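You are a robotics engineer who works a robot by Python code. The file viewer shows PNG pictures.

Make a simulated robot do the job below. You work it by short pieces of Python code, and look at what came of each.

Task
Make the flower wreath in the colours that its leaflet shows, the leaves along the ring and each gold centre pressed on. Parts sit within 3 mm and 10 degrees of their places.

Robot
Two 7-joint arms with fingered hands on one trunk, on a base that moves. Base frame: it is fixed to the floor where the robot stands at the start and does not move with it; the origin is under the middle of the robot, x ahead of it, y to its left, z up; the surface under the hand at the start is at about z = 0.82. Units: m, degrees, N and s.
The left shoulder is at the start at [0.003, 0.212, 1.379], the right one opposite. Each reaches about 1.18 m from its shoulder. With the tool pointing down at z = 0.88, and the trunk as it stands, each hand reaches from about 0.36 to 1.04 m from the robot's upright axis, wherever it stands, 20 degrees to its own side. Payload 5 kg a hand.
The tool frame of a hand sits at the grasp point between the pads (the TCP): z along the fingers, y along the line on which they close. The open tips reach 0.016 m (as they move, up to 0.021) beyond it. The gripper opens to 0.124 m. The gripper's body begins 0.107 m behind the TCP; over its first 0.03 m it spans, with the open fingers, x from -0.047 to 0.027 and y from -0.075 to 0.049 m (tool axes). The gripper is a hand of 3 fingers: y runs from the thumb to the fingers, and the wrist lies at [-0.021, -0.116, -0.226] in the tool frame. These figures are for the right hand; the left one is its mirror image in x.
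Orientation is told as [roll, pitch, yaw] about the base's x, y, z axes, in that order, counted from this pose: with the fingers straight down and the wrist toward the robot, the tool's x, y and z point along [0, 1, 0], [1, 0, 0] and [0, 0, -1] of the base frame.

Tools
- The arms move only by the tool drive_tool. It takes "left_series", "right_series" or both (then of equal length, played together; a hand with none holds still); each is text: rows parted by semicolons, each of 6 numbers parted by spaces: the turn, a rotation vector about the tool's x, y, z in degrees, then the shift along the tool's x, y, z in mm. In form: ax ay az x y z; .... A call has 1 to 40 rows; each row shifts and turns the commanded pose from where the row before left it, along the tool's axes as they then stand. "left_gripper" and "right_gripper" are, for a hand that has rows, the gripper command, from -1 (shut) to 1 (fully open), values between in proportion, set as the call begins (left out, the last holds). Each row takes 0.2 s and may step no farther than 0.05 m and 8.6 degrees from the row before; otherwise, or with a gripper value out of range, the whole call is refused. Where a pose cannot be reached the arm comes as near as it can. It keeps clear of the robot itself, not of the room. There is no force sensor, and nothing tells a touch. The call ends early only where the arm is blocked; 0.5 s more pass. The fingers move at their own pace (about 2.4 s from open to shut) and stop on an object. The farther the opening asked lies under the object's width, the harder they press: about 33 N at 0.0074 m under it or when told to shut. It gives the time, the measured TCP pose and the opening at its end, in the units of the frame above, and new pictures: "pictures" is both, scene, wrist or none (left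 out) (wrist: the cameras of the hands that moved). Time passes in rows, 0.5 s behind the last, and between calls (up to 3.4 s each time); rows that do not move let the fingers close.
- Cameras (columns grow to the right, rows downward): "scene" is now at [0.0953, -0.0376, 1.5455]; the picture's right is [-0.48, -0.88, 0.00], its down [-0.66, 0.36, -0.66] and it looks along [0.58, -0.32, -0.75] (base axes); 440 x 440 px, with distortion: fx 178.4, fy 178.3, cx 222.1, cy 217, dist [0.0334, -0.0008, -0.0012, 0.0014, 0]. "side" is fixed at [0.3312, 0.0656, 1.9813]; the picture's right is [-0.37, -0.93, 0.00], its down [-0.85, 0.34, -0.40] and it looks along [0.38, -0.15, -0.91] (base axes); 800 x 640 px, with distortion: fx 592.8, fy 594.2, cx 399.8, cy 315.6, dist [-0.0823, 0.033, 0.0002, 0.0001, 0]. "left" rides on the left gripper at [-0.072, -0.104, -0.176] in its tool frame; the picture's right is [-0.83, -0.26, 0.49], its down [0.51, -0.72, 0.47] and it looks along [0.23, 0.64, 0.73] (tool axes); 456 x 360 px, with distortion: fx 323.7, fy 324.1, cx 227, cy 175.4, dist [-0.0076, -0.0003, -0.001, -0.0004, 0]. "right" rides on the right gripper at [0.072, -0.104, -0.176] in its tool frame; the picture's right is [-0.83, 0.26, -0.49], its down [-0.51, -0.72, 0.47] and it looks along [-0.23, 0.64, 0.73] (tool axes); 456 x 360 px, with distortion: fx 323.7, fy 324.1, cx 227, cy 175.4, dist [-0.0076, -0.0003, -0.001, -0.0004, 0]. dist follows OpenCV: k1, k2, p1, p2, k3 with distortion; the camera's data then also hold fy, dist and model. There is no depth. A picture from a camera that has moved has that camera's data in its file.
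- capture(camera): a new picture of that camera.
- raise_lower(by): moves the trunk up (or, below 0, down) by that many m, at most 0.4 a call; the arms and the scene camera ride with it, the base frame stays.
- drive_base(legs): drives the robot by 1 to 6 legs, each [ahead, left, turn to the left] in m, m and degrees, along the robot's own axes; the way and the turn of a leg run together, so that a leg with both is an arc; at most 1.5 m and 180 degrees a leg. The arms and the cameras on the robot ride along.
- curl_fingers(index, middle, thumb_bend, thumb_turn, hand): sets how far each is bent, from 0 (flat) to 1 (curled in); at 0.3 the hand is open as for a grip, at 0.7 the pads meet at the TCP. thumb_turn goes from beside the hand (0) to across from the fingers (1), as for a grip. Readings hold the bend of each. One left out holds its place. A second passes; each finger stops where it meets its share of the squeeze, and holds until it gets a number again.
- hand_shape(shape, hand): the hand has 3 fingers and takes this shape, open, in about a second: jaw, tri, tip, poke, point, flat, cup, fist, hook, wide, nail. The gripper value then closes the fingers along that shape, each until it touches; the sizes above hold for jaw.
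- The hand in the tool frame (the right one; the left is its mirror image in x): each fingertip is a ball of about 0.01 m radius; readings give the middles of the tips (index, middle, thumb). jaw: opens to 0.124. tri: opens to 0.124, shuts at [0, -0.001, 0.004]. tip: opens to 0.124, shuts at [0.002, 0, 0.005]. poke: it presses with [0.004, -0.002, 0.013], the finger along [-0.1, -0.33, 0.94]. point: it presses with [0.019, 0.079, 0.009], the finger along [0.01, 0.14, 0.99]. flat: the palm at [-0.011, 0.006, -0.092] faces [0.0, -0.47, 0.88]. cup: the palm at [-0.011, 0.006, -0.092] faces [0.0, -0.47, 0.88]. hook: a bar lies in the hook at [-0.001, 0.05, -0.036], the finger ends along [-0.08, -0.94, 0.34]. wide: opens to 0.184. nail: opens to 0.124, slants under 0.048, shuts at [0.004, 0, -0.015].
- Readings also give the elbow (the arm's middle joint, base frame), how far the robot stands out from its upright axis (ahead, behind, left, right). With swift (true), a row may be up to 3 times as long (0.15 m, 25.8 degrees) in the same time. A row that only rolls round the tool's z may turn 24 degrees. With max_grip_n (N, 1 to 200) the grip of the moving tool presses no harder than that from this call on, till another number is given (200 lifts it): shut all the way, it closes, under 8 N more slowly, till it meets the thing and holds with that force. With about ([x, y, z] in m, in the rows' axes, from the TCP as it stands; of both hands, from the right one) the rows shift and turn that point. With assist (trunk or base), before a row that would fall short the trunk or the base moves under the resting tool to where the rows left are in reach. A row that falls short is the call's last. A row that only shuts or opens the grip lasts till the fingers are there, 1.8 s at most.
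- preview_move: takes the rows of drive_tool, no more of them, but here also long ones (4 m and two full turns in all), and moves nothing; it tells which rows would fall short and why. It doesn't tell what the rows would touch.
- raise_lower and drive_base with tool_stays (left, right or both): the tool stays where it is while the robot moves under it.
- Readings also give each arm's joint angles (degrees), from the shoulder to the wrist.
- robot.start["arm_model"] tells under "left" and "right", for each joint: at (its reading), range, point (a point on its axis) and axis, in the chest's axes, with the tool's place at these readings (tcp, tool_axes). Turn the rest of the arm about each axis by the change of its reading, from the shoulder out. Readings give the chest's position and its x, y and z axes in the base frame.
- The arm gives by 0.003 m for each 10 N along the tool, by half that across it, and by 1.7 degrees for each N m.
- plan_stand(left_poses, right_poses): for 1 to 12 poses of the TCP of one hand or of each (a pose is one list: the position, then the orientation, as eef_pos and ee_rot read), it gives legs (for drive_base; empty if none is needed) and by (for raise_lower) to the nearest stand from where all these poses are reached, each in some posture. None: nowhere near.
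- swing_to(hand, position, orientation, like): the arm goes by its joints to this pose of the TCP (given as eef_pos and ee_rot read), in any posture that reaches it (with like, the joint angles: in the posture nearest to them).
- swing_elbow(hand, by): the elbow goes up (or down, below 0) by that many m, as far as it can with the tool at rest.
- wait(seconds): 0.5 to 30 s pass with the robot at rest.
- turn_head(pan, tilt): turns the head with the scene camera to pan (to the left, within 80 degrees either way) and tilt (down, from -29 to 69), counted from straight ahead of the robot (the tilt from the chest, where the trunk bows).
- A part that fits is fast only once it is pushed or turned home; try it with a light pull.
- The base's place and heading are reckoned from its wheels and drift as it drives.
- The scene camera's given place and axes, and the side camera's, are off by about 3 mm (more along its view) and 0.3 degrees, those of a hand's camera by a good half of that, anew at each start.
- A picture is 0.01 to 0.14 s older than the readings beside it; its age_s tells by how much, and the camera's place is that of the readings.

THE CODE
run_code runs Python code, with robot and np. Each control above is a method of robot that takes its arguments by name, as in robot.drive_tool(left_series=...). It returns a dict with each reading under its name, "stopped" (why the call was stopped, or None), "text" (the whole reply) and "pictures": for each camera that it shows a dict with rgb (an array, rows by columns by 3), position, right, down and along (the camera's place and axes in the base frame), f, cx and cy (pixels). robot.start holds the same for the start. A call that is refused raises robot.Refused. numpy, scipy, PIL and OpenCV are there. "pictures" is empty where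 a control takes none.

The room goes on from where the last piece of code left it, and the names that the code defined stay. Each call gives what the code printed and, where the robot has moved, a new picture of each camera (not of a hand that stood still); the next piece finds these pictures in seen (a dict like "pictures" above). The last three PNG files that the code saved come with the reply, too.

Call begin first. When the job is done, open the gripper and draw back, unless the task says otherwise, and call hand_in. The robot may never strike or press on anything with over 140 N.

Request:
begin()

```text
The code runs in /workdir/runs/start0.
clock: 0.0
left_eef_pos: [0.825, -0.0402, 1.06]
left_ee_rot: [0.0, -0.1, 0.0]
left_opening: 0.1237
left_shape: jaw
left_bend: [0.3, 0.3, 0.3, 0.97]
left_fingertips: [[-0.0089, 0.071, 0.0039], [0.0163, 0.0713, 0.0048], [0.0007, -0.0721, 0.0019]]
left_joint angles: [65.2, 12.4, -51.5, 80.6, 24.3, -85.5, 46.1]
left_elbow: [0.4186, 0.2881, 1.1497]
right_eef_pos: [0.466, -0.4633, 1.1133]
right_ee_rot: [0.1, 0.0, -0.1]
right_opening: 0.1236
right_shape: jaw
right_bend: [0.3, 0.3, 0.3, 0.97]
right_fingertips: [[0.0092, 0.0711, 0.0041], [-0.0163, 0.0719, 0.0054], [-0.0006, -0.0718, 0.0016]]
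right_joint angles: [11.4, 34.6, 28.5, 131.8, 44.9, -106.5, 5.1]
right_elbow: [0.0671, -0.4986, 0.9985]
trunk travel left (down, up): [-0.563, 0.0]
robot x, y, heading: [0.0015, 0.0009, -0.1]
stands out: [0.921, 0.26, 0.38, 0.587]
chest position: [-0.017, 0.0001, 1.3816]
chest axes: [[0.9931, 0.0, -0.1172], [0.0, 1.0, 0.0], [0.1172, 0.0, 0.9931]]
head pan, tilt: [-28.8, 49.0]
at 0 s; pictures: scene, right, left, side
```

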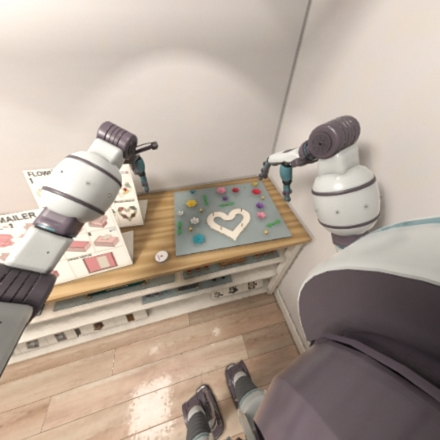

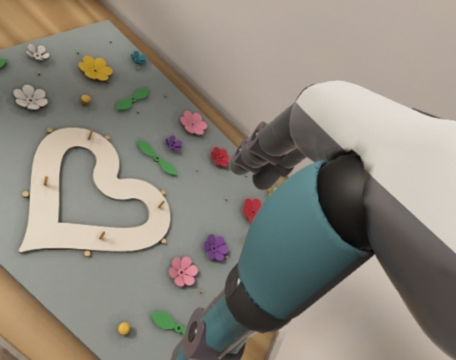

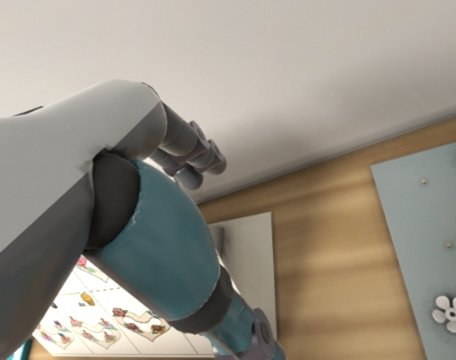

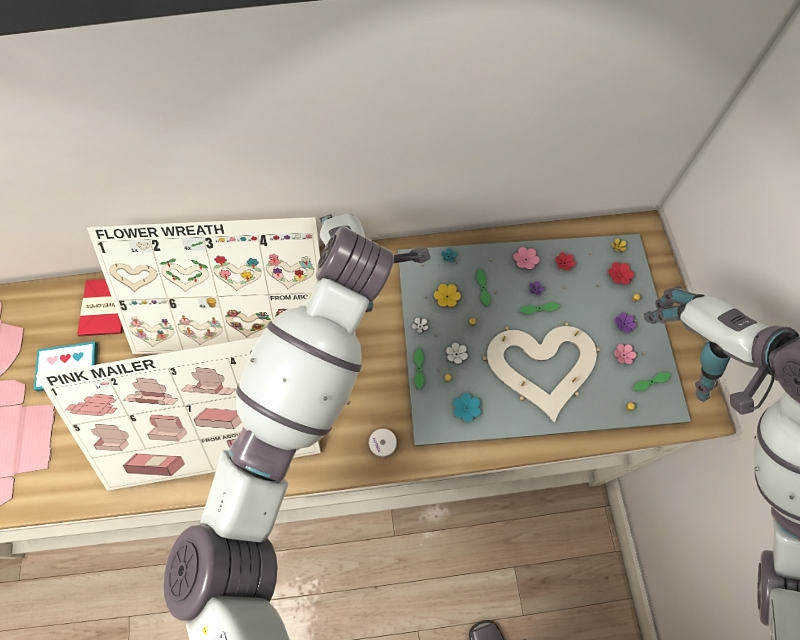

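```python
import cv2, json
from PIL import Image
print(robot.start.keys())
for k,v in robot.start['pictures'].items():
    print(k,{a:(b if a!='rgb' else b.shape) for a,b in v.items()})
print(json.dumps(robot.start['arm_model'],default=str)[:3000])
im=robot.start['pictures']['side']['rgb']
def crop(im,x0,y0,x1,y1,s,name):
    c=cv2.resize(im[y0:y1,x0:x1],None,fx=s,fy=s,interpolation=cv2.INTER_CUBIC)
    Image.fromarray(c).save(name)
crop(im,80,205,340,365,5,'a.png')
crop(im,390,220,710,460,4,'b.png')
```

```text
dict_keys(['stopped', 'text', 'clock', 'left_eef_pos', 'left_ee_rot', 'left_opening', 'left_shape', 'left_bend', 'left_fingertips', 'left_joint angles', 'left_elbow', 'right_eef_pos', 'right_ee_rot', 'right_opening', 'right_shape', 'right_bend', 'right_fingertips', 'right_joint angles', 'right_elbow', 'trunk travel left (down, up)', 'robot x, y, heading', 'stands out', 'chest position', 'chest axes', 'head pan, tilt', 'pictures', 'arm_model'])
scene {'position': array([ 0.0953, -0.0376,  1.5455]), 'right': array([-0.4814, -0.8765,  0.    ]), 'down': array([-0.6613,  0.3632, -0.6564]), 'along': array([ 0.5753, -0.316 , -0.7544]), 'f': 178.4, 'cx': 222.1, 'cy': 217.0, 'fy': 178.3, 'dist': array([ 0.0334, -0.0008, -0.0012,  0.0014,  0.    ]), 'model': 'radial', 'age_s': 0.1, 'rgb': (440, 440, 3)}
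right {'position': array([ 0.3601, -0.3913,  1.2896]), 'right': array([ 0.2624, -0.8295,  0.4931]), 'down': array([-0.7212, -0.508 , -0.471 ]), 'along': array([ 0.6412, -0.232 , -0.7314]), 'f': 323.7, 'cx': 227.0, 'cy': 175.4, 'fy': 324.1, 'dist': array([-0.0076, -0.0003, -0.001 , -0.0004,  0.    ]), 'model': 'radial', 'age_s': 0.119, 'rgb': (360, 456, 3)}
left {'position': array([ 0.7208, -0.1133,  1.2366]), 'right': array([-0.261 , -0.8297, -0.4934]), 'down': array([-0.7215,  0.5073, -0.4713]), 'along': array([ 0.6413,  0.233 , -0.731 ]), 'f': 323.7, 'cx': 227.0, 'cy': 175.4, 'fy': 324.1, 'dist': array([-0.0076, -0.0003, -0.001 , -0.0004,  0.    ]), 'model': 'radial', 'age_s': 0.123, 'rgb': (360, 456, 3)}
side {'position': array([0.3312, 0.0656, 1.9813]), 'right': array([-0.3683, -0.9297,  0.    ]), 'down': array([-0.8502,  0.3368, -0.4046]), 'along': array([ 0.3761, -0.149 , -0.9145]), 'f': 592.8, 'cx': 399.8, 'cy': 315.6, 'fy': 594.2, 'dist': array([-0.0823,  0.033 ,  0.0002,  0.0001,  0.    ]), 'model': 'radial', 'age_s': 0.127, 'rgb': (640, 800, 3)}
{"left": {"at": [65.2, 12.37, -51.46, 80.55, 24.3, -85.52, 46.11], "range": [[-66.0, 170.0], [-23.0, 147.0], [-147.0, 147.0], [2.0, 144.0], [-164.0, 164.0], [-115.0, 115.0], [-172.0, 172.0]], "point": [[0.02, 0.1279, 0.0], [0.02, 0.2117, 0.0], [0.1472, 0.2425, -0.0588], [0.459, 0.2868, -0.1783], [0.5662, 0.1973, -0.1362], [0.7324, -0.0184, -0.0096], [0.7704, -0.0184, -0.0494]], "axis": [[0.0, -1.0, 0.0], [0.4195, 0.0, 0.9077], [-0.8867, -0.2142, 0.4098], [-0.207, -0.6086, -0.766], [-0.5534, 0.7185, -0.4213], [-0.5206, -0.6932, -0.4984], [-0.6914, -0.0002, 0.7225]], "slides": [false, false, false, false, false, false, false], "tcp": [0.8738, -0.0397, -0.22], "tool_axes": [[-0.0001, 1.0, 0.0001], [0.9931, 0.0001, 0.1174],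 [0.1174, 0.0002, -0.9931]]}, "right": {"at": [11.4, 34.61, 28.55, 131.77, 44.93, -106.5, 5.08], "range": [[-66.0, 170.0], [-23.0, 147.0], [-147.0, 147.0], [2.0, 144.0], [-164.0, 164.0], [-115.0, 115.0], [-172.0, 172.0]], "point": [[0.02, -0.128, 0.0], [0.02, -0.2117, 0.0], [0.0433, -0.2933, -0.1158], [0.1268, -0.4976, -0.3702], [0.2203, -0.5102, -0.259], [0.3686, -0.4847, 0.0009], [0.4066, -0.4847, -0.0388]], "axis": [[0.0, -1.0, 0.0], [-0.9803, 0.0, -0.1977], [0.1627, -0.568, -0.8068], [-0.5671, -0.723, 0.3946], [0.4938, 0.085, 0.8654], [0.064, -0.9961, 0.0613], [0.6912, -0.0001, -0.7226]], "slides": [false, false, false, false, false, false, false], "tcp": [0.51, -0.4634, -0.2095], "tool_axes": [[0.0, 1.0, 0.0], [0.9931, 0.0, 0.1172], [0.1172, -0.0001, -0.9931]]}}
at 0 s; pictures: a.png, b.png
```

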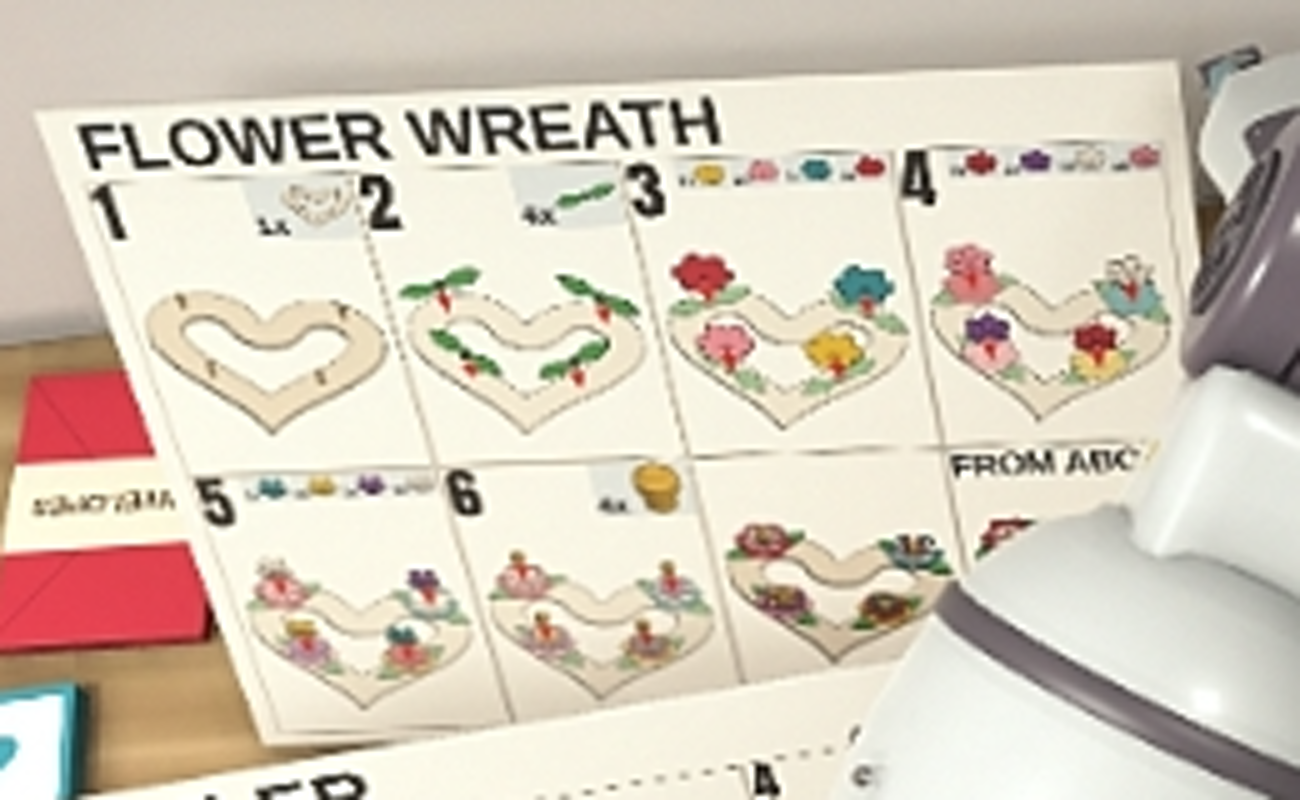

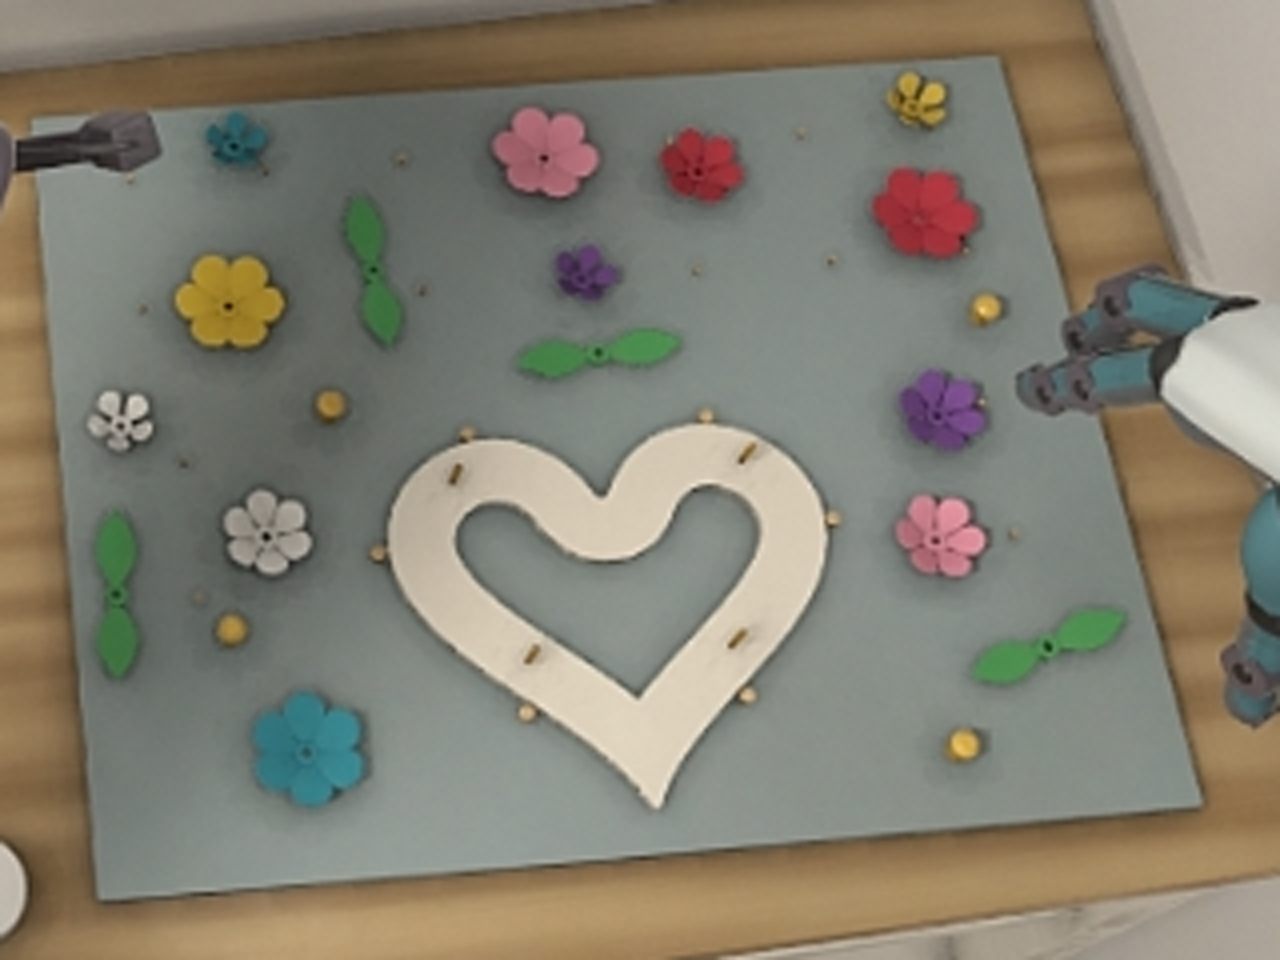

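```python
from scipy.spatial.transform import Rotation as Rot
np.set_printoptions(precision=4,suppress=True,linewidth=160)
R0=np.array([[0,1,0],[1,0,0],[0,0,-1.]]).T
def rpy2R(r): return Rot.from_euler('xyz',r,degrees=True).as_matrix()@R0
def R2rpy(R): return Rot.from_matrix(R@R0.T).as_euler('xyz',degrees=True)
def K_(p): return np.array([[p['f'],0,p['cx']],[0,p.get('fy',p['f']),p['cy']],[0,0,1.]])
def Rc_(p):
    M=np.array([p['right'],p['down'],p['along']]).T
    u,s,vt=np.linalg.svd(M); return u@vt
def ray(p,uv):
    uv=np.array(uv,float).reshape(-1,1,2)
    n=cv2.undistortPointsIter(uv,K_(p),np.array(p['dist'],float),None,None,(3,50,1e-9)).reshape(-1,2)
    d=np.c_[n,np.ones(len(n))]@Rc_(p).T
    return d/np.linalg.norm(d,axis=1,keepdims=True)
def onz(p,uv,z):
    d=ray(p,uv); o=np.array(p['position'])
    r=o+d*((z-o[2])/d[:,2])[:,None]
    return r[0] if np.ndim(uv)==1 else r
def proj(p,X):
    X=np.array(X,float); one=X.ndim==1
    Xc=(X.reshape(-1,3)-p['position'])@Rc_(p)
    uv,_=cv2.projectPoints(Xc,np.zeros(3),np.zeros(3),K_(p),np.array(p['dist'],float))
    uv=uv.reshape(-1,2); return uv[0] if one else uv
def tri(obs):
    A=np.zeros((3,3));b=np.zeros(3)
    L=[]
    for p,uv in obs:
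        d=ray(p,uv)[0];o=np.array(p['position']);M=np.eye(3)-np.outer(d,d);A+=M;b+=M@o;L.append((M,o))
    X=np.linalg.solve(A,b)
    return X,[round(float(np.linalg.norm(M@(X-o))*1000),2) for M,o in L]
S0=robot.start['pictures']['side']
def b2(x,y): return (390+(x+.5)/4-.5,220+(y+.5)/4-.5)
items=dict(Ls_teal=(236,143),L_pink=(545,158),M_red=(700,170),S_yel=(916,103),L_red=(921,217),L_yel=(229,305),leafA=(373,271),S_pur=(583,276),leafB=(598,352),
 g1=(986,308),M_pur=(940,413),M_pink=(938,538),leafC=(1048,647),g2=(964,745),S_wht=(121,422),g3=(330,405),M_wht=(266,535),leafD=(116,595),g4=(231,630),L_teal=(307,751),
 pUL=(452,482),pUR=(741,461),pLL=(527,661),pLR=(732,645),tip=(657,808),m1=(32,118),m2=(1000,57),m3=(1202,804),m4=(98,900))
for k,v in items.items(): print(k,onz(S0,b2(*v),0.825))
for uv in [(88,226),(316,217),(133,354),(660,210),(736,433),(0,527),(0,282)]: print(uv,onz(S0,uv,0.82))
PR=robot.start['pictures']['right']
print(tri([(S0,b2(657,808)),(PR,(20,251))]))
print(tri([(S0,b2(229,305)),(PR,(95,69))]))
print(tri([(S0,b2(32,118)),(PR,(108,20))]))
```

```text
Ls_teal [ 0.9032 -0.2784  0.825 ]
L_pink [ 0.8311 -0.4357  0.825 ]
M_red [ 0.7923 -0.5137  0.825 ]
S_yel [ 0.7855 -0.6508  0.825 ]
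L_red [ 0.7206 -0.6159  0.825 ]
L_yel [ 0.8126 -0.2348  0.825 ]
leafA [ 0.8025 -0.3161  0.825 ]
S_pur [ 0.7574 -0.4221  0.825 ]
leafB [ 0.7136 -0.4089  0.825 ]
g1 [ 0.6583 -0.621   0.825 ]
M_pur [ 0.6133 -0.565   0.825 ]
M_pink [ 0.5516 -0.5277  0.825 ]
leafC [ 0.4779 -0.5512  0.825 ]
g2 [ 0.4494 -0.4838  0.825 ]
S_wht [ 0.7707 -0.1542  0.825 ]
g3 [ 0.7387 -0.2613  0.825 ]
M_wht [ 0.6841 -0.2     0.825 ]
leafD [ 0.6826 -0.1152  0.825 ]
g4 [ 0.6436 -0.1627  0.825 ]
L_teal [ 0.5714 -0.1729  0.825 ]
pUL [ 0.675  -0.3029  0.825 ]
pUR [ 0.6289 -0.4511  0.825 ]
pLL [ 0.5725 -0.2963  0.825 ]
pLR [ 0.5407 -0.3983  0.825 ]
tip [ 0.4797 -0.3232  0.825 ]
m1 [ 0.9601 -0.1783  0.825 ]
m2 [ 0.7943 -0.7127  0.825 ]
m3 [ 0.3764 -0.582   0.825 ]
m4 [ 0.541  -0.0476  0.825 ]
(88, 226) [1.2929 0.4737 0.82  ]
(316, 217) [ 1.1127 -0.0347  0.82  ]
(133, 354) [0.9344 0.4339 0.82  ]
(660, 210) [ 0.8356 -0.7974  0.82  ]
(736, 433) [ 0.3186 -0.6594  0.82  ]
(0, 527) [0.6804 0.7508 0.82  ]
(0, 282) [1.2212 0.6906 0.82  ]
(array([ 0.4789, -0.3201,  0.8347]), [0.48, 0.48])
(array([ 0.808, -0.232,  0.837]), [0.52, 0.52])
(array([ 0.9589, -0.1779,  0.8276]), [0.26, 0.26])
at 0 s; pictures: none, as the robot has not moved
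```

```python
ST={'last':robot.start}
def upd(r):
    ST['last']=r
    if r.get('stopped'): print('STOPPED:',r['stopped'])
    return r
def pose(h):
    r=ST['last']; return np.array(r[h+'_eef_pos'],float),rpy2R(r[h+'_ee_rot'])
def rows_between(p0,Ra,p1,Rb,step=0.04,astep=7.5):
    rv=Rot.from_matrix(Ra.T@Rb).as_rotvec()
    n=max(1,int(np.ceil(max(np.linalg.norm(p1-p0)/step,np.degrees(np.linalg.norm(rv))/astep)-1e-9)))
    rows=[];R=Ra.copy()
    for i in range(n):
        d=R.T@((p1-p0)/n)
        rows.append(list(np.degrees(rv/n))+list(d*1000))
        R=R@Rot.from_rotvec(rv/n).as_matrix()
    return rows
def fmt(rows): return '; '.join(' '.join('%.4f'%v for v in r) for r in rows)
def show(h):
    r=ST['last']; print(h,'pos',r[h+'_eef_pos'],'rot',r[h+'_ee_rot'],'open',r[h+'_opening'],'q',r[h+'_joint angles'],'t',r['clock'])
def move(h,p=None,R=None,step=0.04,astep=7.5,grip=None,pics=None,quiet=False,preview=False,**kw):
    p0,Ra=pose(h)
    p=p0 if p is None else np.array(p,float); R=Ra if R is None else R
    rows=rows_between(p0,Ra,p,R,step,astep)
    if preview:
        return robot.preview_move(**{h+'_series':fmt(rows)})['text']
    while rows:
        a={h+'_series':fmt(rows[:40])}; rows=rows[40:]
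        if grip is not None: a[h+'_gripper']=grip
        if pics and not rows: a['pictures']=pics
        r=upd(robot.drive_tool(**a,**kw))
        if r.get('stopped'): break
    if not quiet: show(h)
    return r
def cap(c):
    return robot.capture(camera=c)['pictures'][c]
print(move('left',[0.62,0.22,1.15],rpy2R([0,0,0]),preview=True))
r=move('left',[0.825,-0.04,1.15])
r=move('left',[0.66,0.25,1.15],rpy2R([0,0,0]))
print(r['text'])
```

```text
every row is in reach
left fingertips at the last pose, as now bent (base frame): [[0.691, 0.211, 1.146], [0.691, 0.236, 1.145], [0.548, 0.22, 1.149]]
left pos [0.8245, -0.0401, 1.1492] rot [0.0, -0.1, 0.0] open 0.1237 q [70.3, 11.4, -48.4, 81.9, 26.9, -92.3, 44.3] t 1.1
left pos [0.6609, 0.2508, 1.1483] rot [0.0, -0.1, 0.0] open 0.1238 q [52.2, 46.1, -32.4, 116.5, 43.0, -94.3, 41.0] t 3.9
clock: 3.9
left_eef_pos: [0.6609, 0.2508, 1.1483]
left_ee_rot: [0.0, -0.1, 0.0]
left_opening: 0.1238
left_shape: jaw
left_bend: [0.3, 0.3, 0.3, 0.97]
left_fingertips: [[-0.0089, 0.071, 0.0039], [0.0163, 0.0713, 0.0048], [0.0007, -0.0721, 0.0019]]
left_joint angles: [52.2, 46.1, -32.4, 116.5, 43.0, -94.3, 41.0]
left_elbow: [0.2698, 0.5442, 1.1579]
right_eef_pos: [0.4655, -0.4635, 1.1139]
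right_ee_rot: [0.1, 0.0, -0.1]
right_opening: 0.1237
right_shape: jaw
right_bend: [0.3, 0.3, 0.3, 0.97]
right_fingertips: [[0.0092, 0.0711, 0.0041], [-0.0163, 0.0719, 0.0054], [-0.0006, -0.0718, 0.0016]]
right_joint angles: [11.5, 34.6, 28.6, 131.8, 45.0, -106.5, 5.1]
right_elbow: [0.0672, -0.4999, 1.0003]
left joints allow a turn about the tool's z of: [220.0, -120.0]
trunk travel left (down, up): [-0.563, 0.0]
robot x, y, heading: [0.0015, 0.0009, -0.1]
stands out: [0.757, 0.26, 0.64, 0.587]
chest position: [-0.0171, 0.0005, 1.3814]
chest axes: [[0.993, 0.0001, -0.1183], [-0.0001, 1.0, -0.0003], [0.1183, 0.0003, 0.993]]
head pan, tilt: [-28.8, 49.0]
at 4 s; pictures: scene, left, side
```

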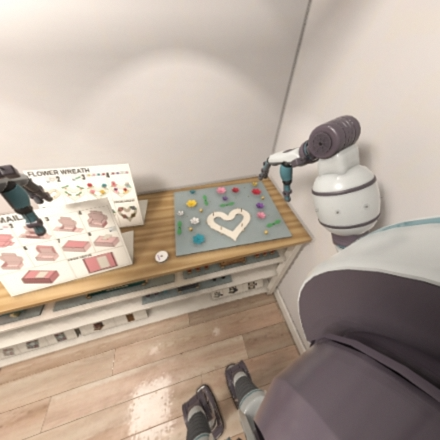

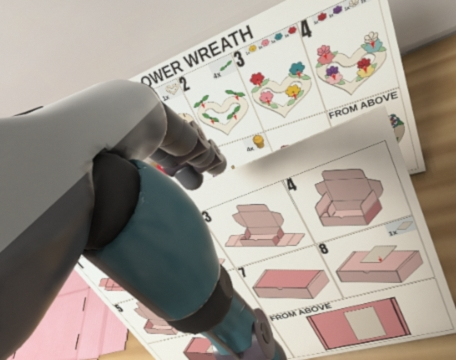

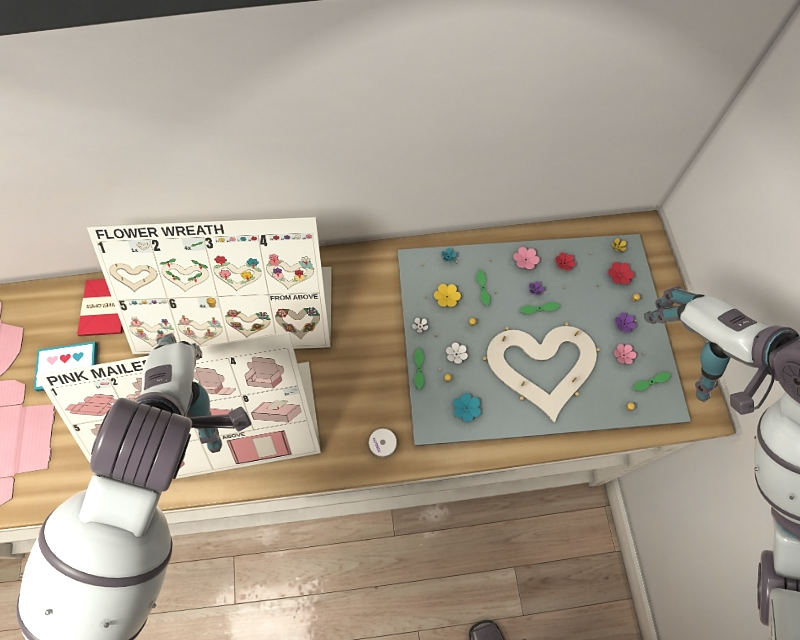

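```python
S=seen['side'];L=seen['left']
print('flower BR',tri([(S,(330,347)),(L,(426,171))]))
print('mailer TR',tri([(S,(293,344)),(L,(384,104))]))
print('mailer BR',tri([(S,(321,452)),(L,(459,332))]))
print('flower 4',tri([(S,(263,240)),(L,(303,28))]))
print('flower 2',tri([(S,(156,245)),(L,(184,85))]))
Sc=seen['scene']
print('flower TR',tri([(S,(316,217)),(Sc,(129,163))]))
crop(S['rgb'],80,205,340,365,5,'a.png')
crop(L['rgb'],130,0,456,200,4,'b.png')
```

```text
flower BR (array([0.7925, 0.039 , 0.8287]), [0.03, 0.03])
mailer TR (array([0.7111, 0.1039, 1.1153]), [8.69, 8.69])
mailer BR (array([0.5979, 0.1287, 0.8031]), [1.63, 1.63])
flower 4 (array([0.9459, 0.0923, 1.0527]), [1.36, 1.36])
flower 2 (array([1.0142, 0.2806, 1.0462]), [0.72, 0.72])
flower TR (array([ 0.9327, -0.0128,  1.0879]), [1.23, 1.23])
at 4 s; pictures: a.png, b.png
```

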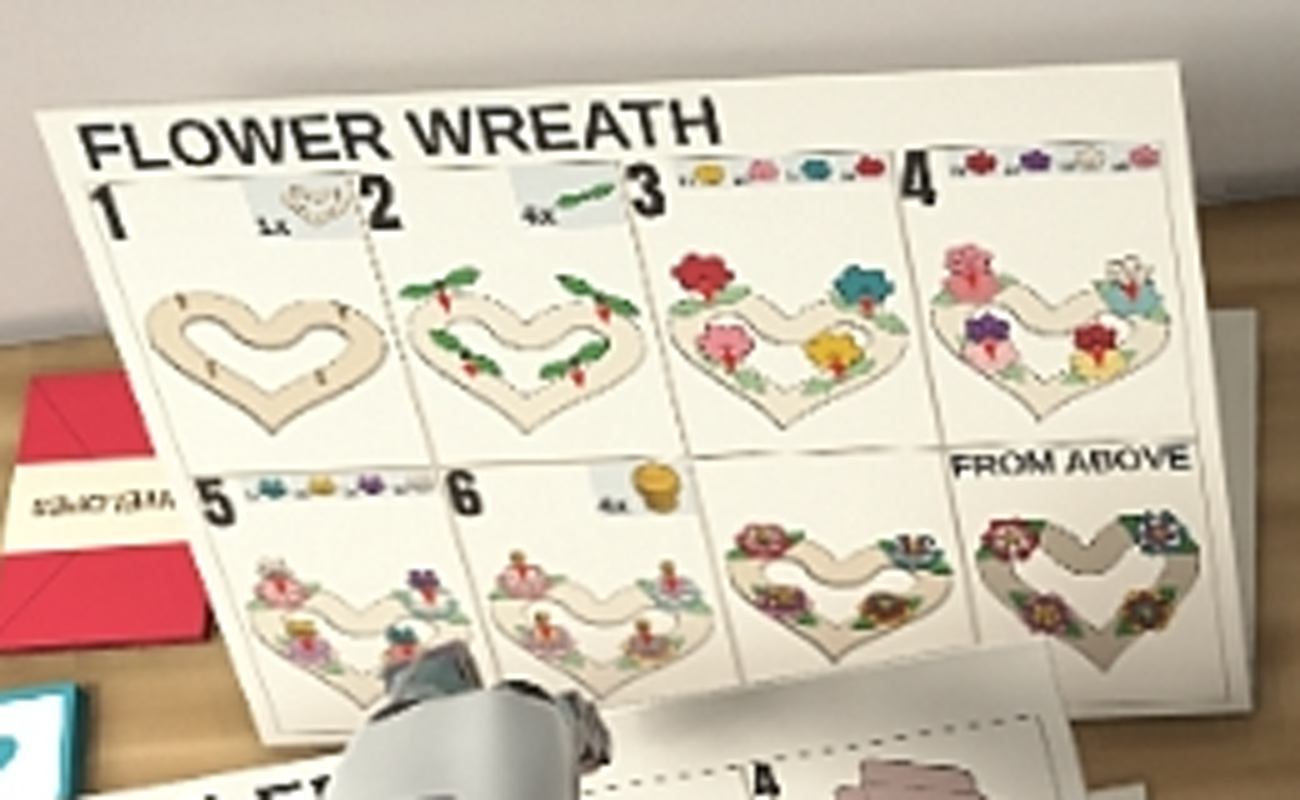

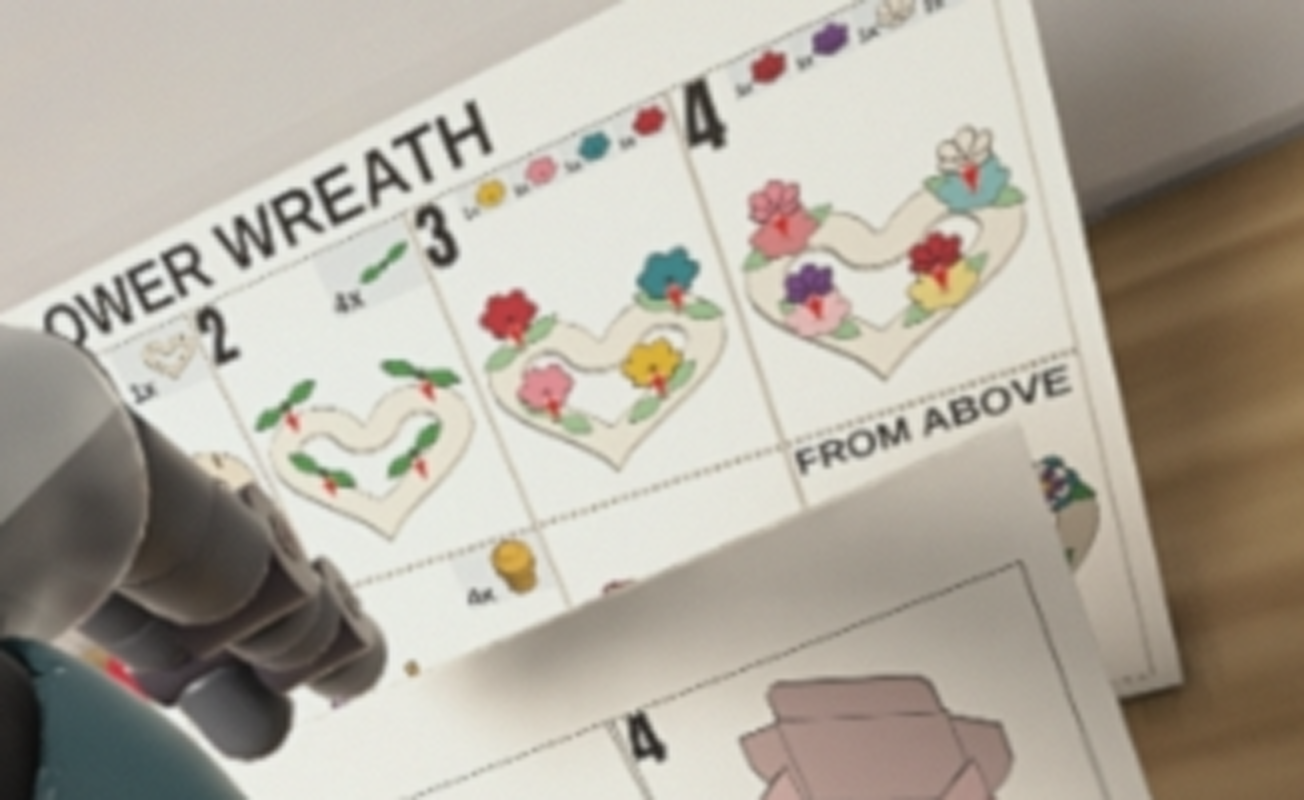

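```python
move('left',[0.66,0.25,1.2])
print(move('left',[0.86,0.24,1.19],rpy2R([0,15,-10]),preview=True))
r=move('left',[0.86,0.24,1.19],rpy2R([0,15,-10]))
L=cap('left');L1=L
crop(L['rgb'],150,0,456,300,4,'b.png')
```

```text
left pos [0.66, 0.2475, 1.2029] rot [0.0, -0.1, 0.0] open 0.1238 q [57.3, 45.1, -31.3, 116.5, 46.0, -99.5, 40.7] t 5.3
every row is in reach
left fingertips at the last pose, as now bent (base frame): [[0.925, 0.221, 1.167], [0.929, 0.246, 1.166], [0.791, 0.254, 1.207]]
left pos [0.8587, 0.2417, 1.1875] rot [0.0, 15.1, -10.0] open 0.1238 q [77.2, 26.2, -40.2, 65.8, 49.0, -95.2, 11.4] t 7.7
at 8 s; pictures: scene, left, side, b.png
```

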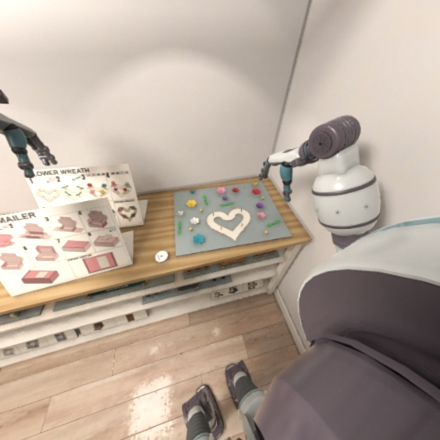

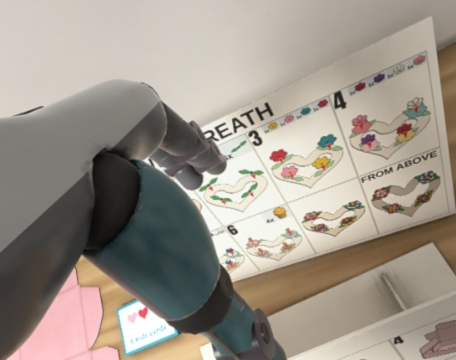

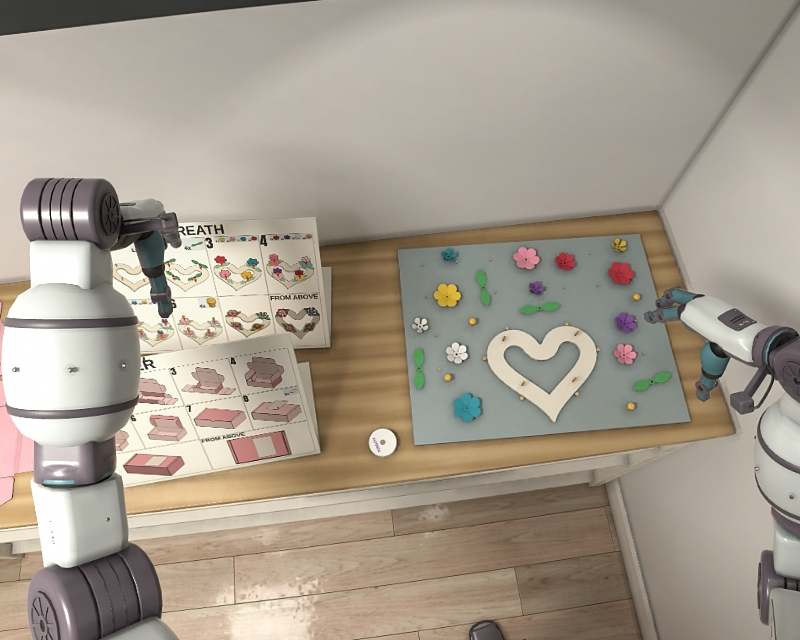

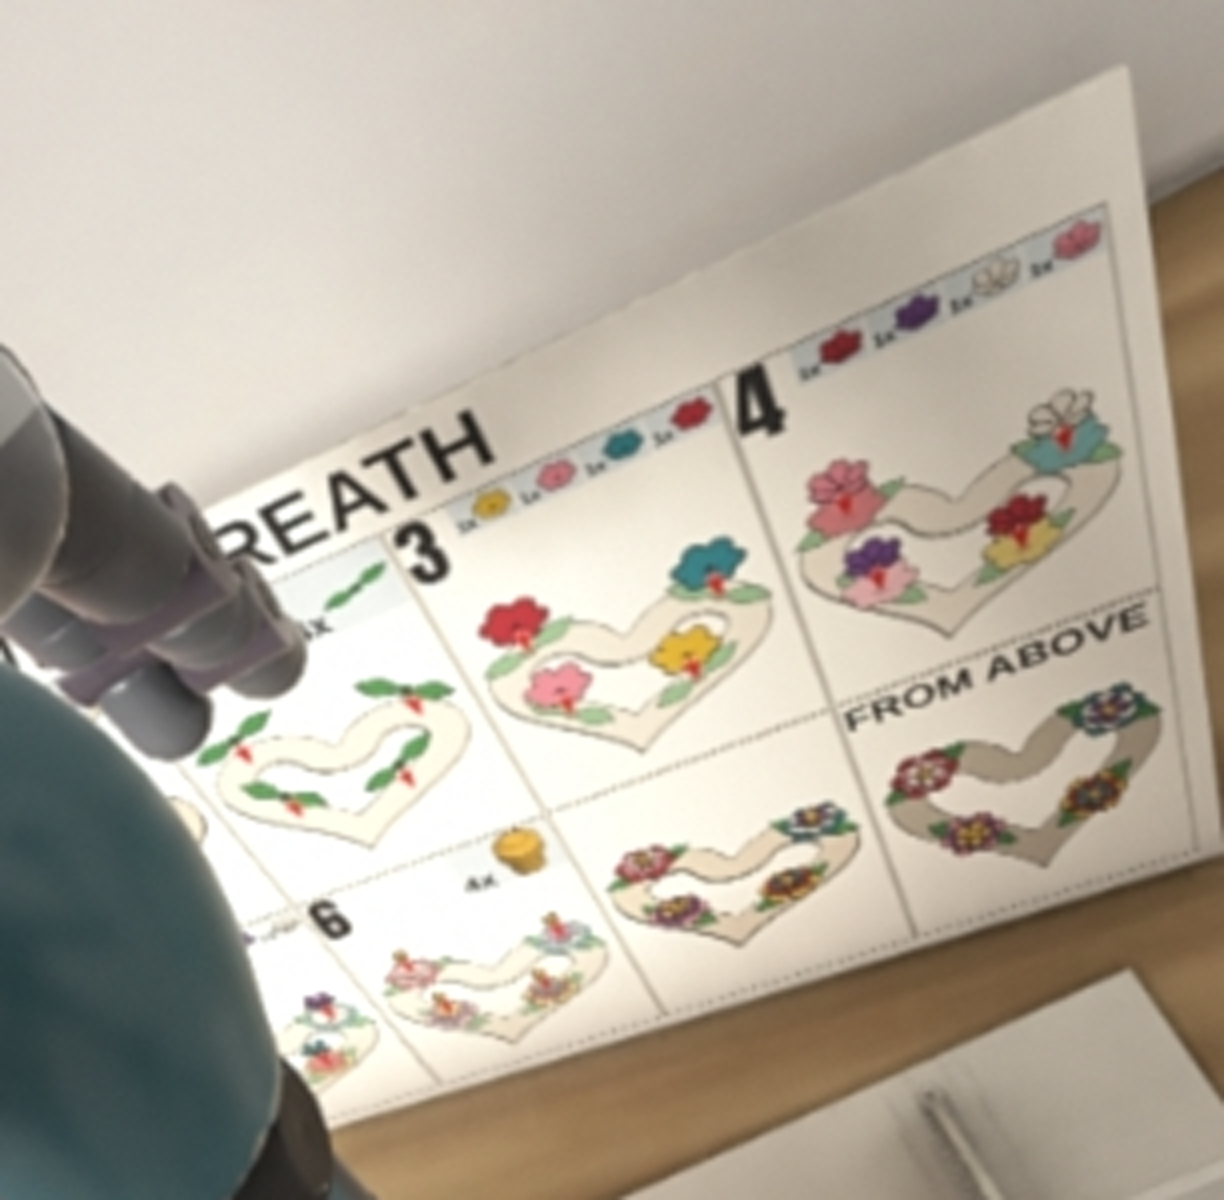

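```python
r=move('left',[0.88,0.40,1.19],rpy2R([0,15,-5]))
L2=cap('left')
print(tri([(L1,(150+1127/4,66/4)),(S,(316,217))]))
print(tri([(L1,(150+835/4,707/4)),(S,(80+945/5,205+448/5))]))
print(tri([(L1,(150+1197/4,850/4)),(S,(80+1228/5,205+692/5))]))
print(tri([(L1,(150+548/4,812/4)),(S,(80+688/5,205+457/5))]))
print(tri([(L1,(150+1107/4,204/4)),(S,(80+1162/5,205+142/5))]))
crop(L2['rgb'],200,80,456,330,5,'b.png')
```

```text
left pos [0.8789, 0.4, 1.19] rot [-0.2, 15.1, -5.1] open 0.1238 q [80.4, 31.7, -38.1, 52.9, 49.8, -90.9, 1.3] t 9.0
(array([ 0.9368, -0.0123,  1.0831]), [0.96, 0.96])
(array([0.8967, 0.1169, 0.9392]), [1.05, 1.05])
(array([0.8009, 0.0453, 0.8346]), [0.22, 0.22])
(array([0.9319, 0.213 , 0.9364]), [1.03, 1.03])
(array([0.9232, 0.0023, 1.0578]), [1.53, 1.53])
at 9 s; pictures: scene, left, side, b.png
```

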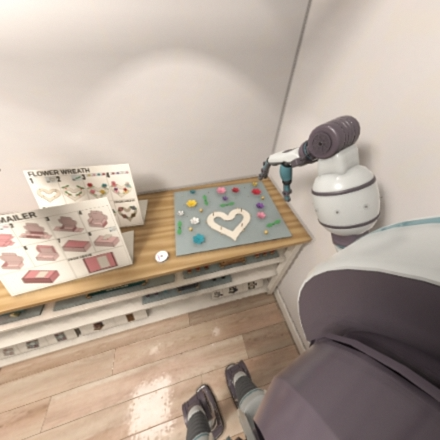

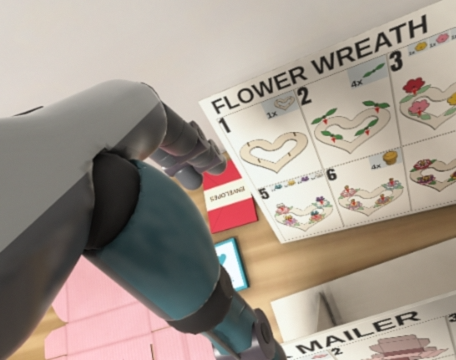

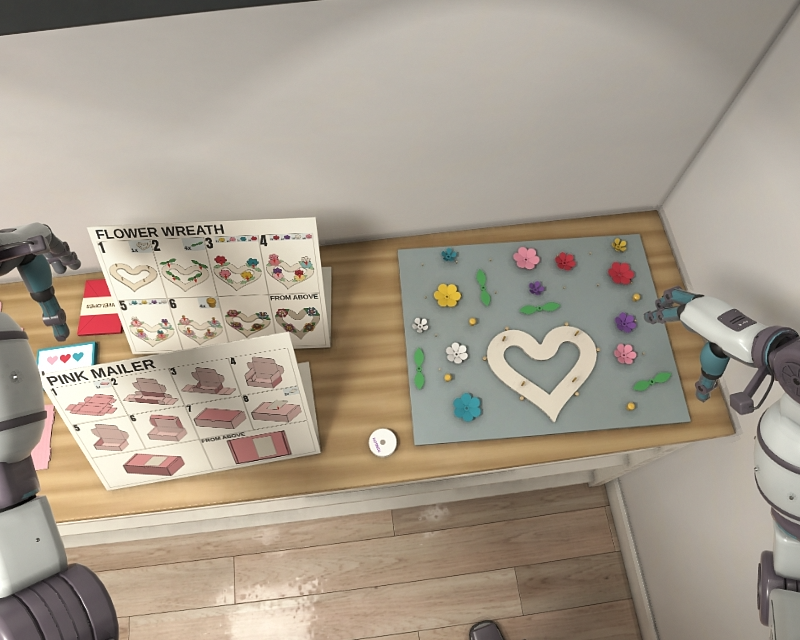

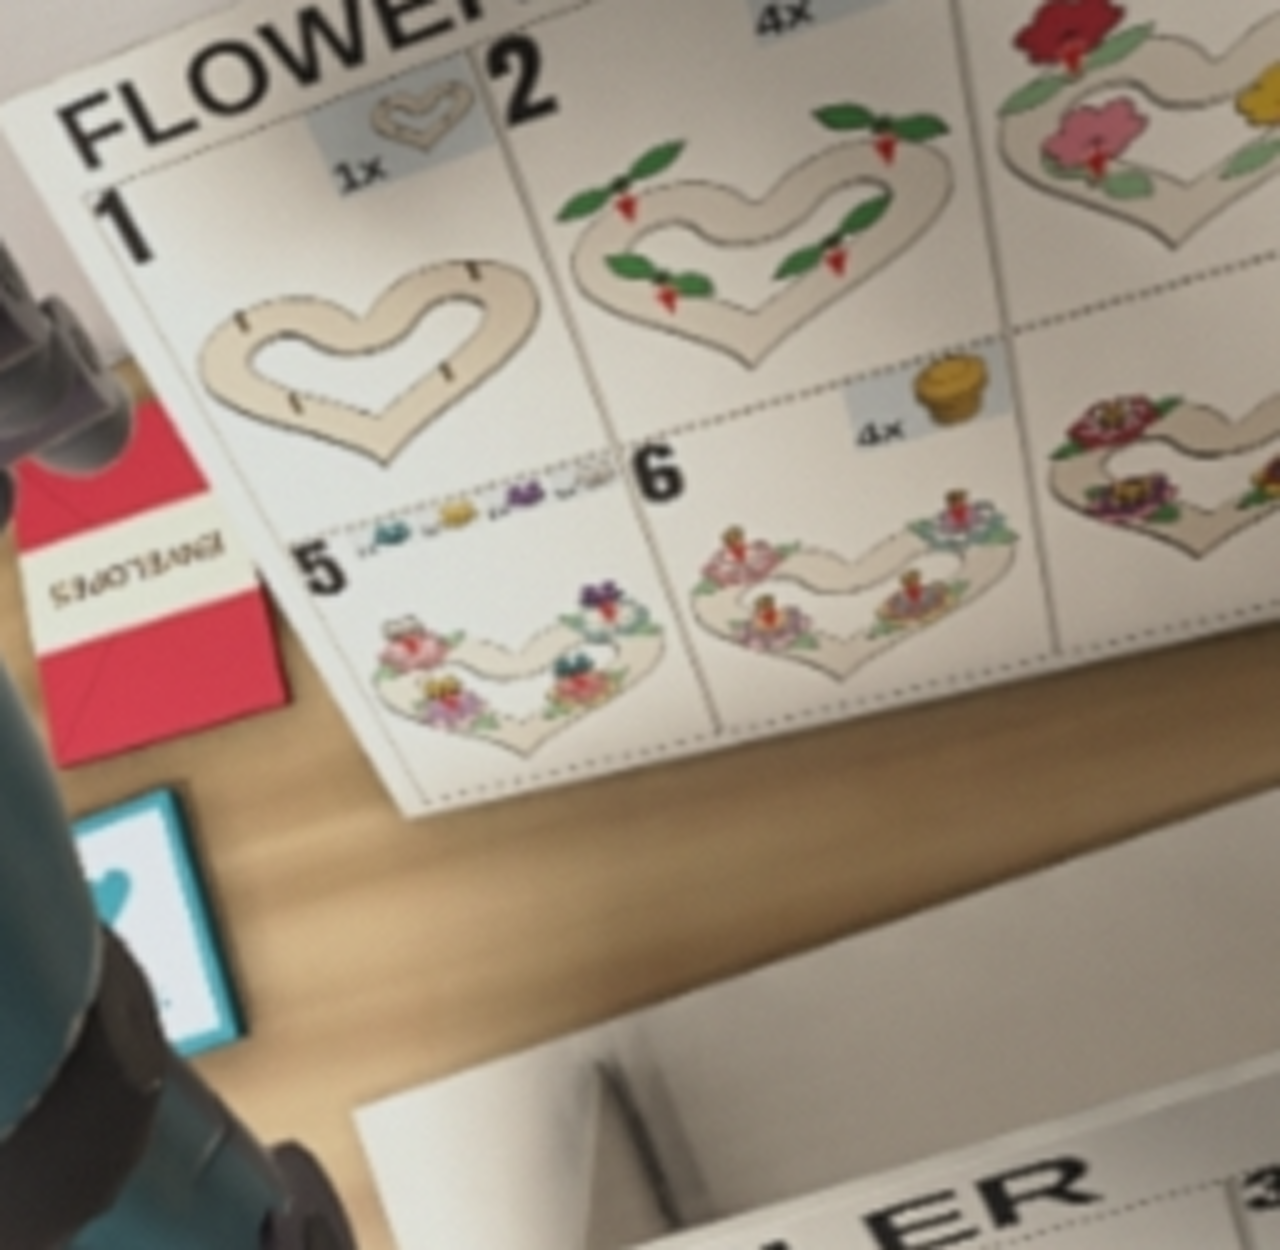

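```python
S=seen['side'];Sc=seen['scene']
for uv in [(608,486),(648,632)]: print('floor',onz(S,uv,0.0))
for uv in [(273,293),(300,352)]: print('floor sc',onz(Sc,uv,0.0))
for uv in [(660,210),(736,433),(400,482),(400,236)]: print('tab',onz(S,uv,0.82))
crop(Sc['rgb'],200,100,440,440,3,'a.png')
# rectify leaflet
def rectify(p,O,ex,ey,w,h,res):
    xs,ys=np.meshgrid(np.arange(0,w,res),np.arange(0,h,res))
    X=O+xs[...,None]*ex+ys[...,None]*ey
    uv=proj(p,X.reshape(-1,3)).reshape(xs.shape+(2,)).astype(np.float32)
    return cv2.remap(p['rgb'],uv[...,0],uv[...,1],cv2.INTER_CUBIC)
TR=np.array([0.9368,-0.0123,1.0831]);BRr=np.array([0.8009,0.0453,0.8346])
ex=np.array([-0.345,-0.9386,0]);ey=BRr-TR;ey-=ex*(ey@ex);ey/=np.linalg.norm(ey)
O=TR-ex*0.24+ey*0.14
a=rectify(L1,O,ex,ey,0.25,0.16,0.0002);b=rectify(S,O,ex,ey,0.25,0.16,0.0002)
Image.fromarray(np.vstack([a,b])).save('b.png')
```

```text
floor [ 0.3255 -0.6687 -0.    ]
floor [-0.1058 -0.5719  0.    ]
floor sc [ 0.3342 -0.652   0.    ]
floor sc [-0.0536 -0.5612  0.    ]
tab [ 0.8356 -0.7974  0.82  ]
tab [ 0.3186 -0.6594  0.82  ]
tab [0.4853 0.0042 0.82  ]
tab [ 0.9928 -0.197   0.82  ]
at 9 s; pictures: a.png, b.png
```

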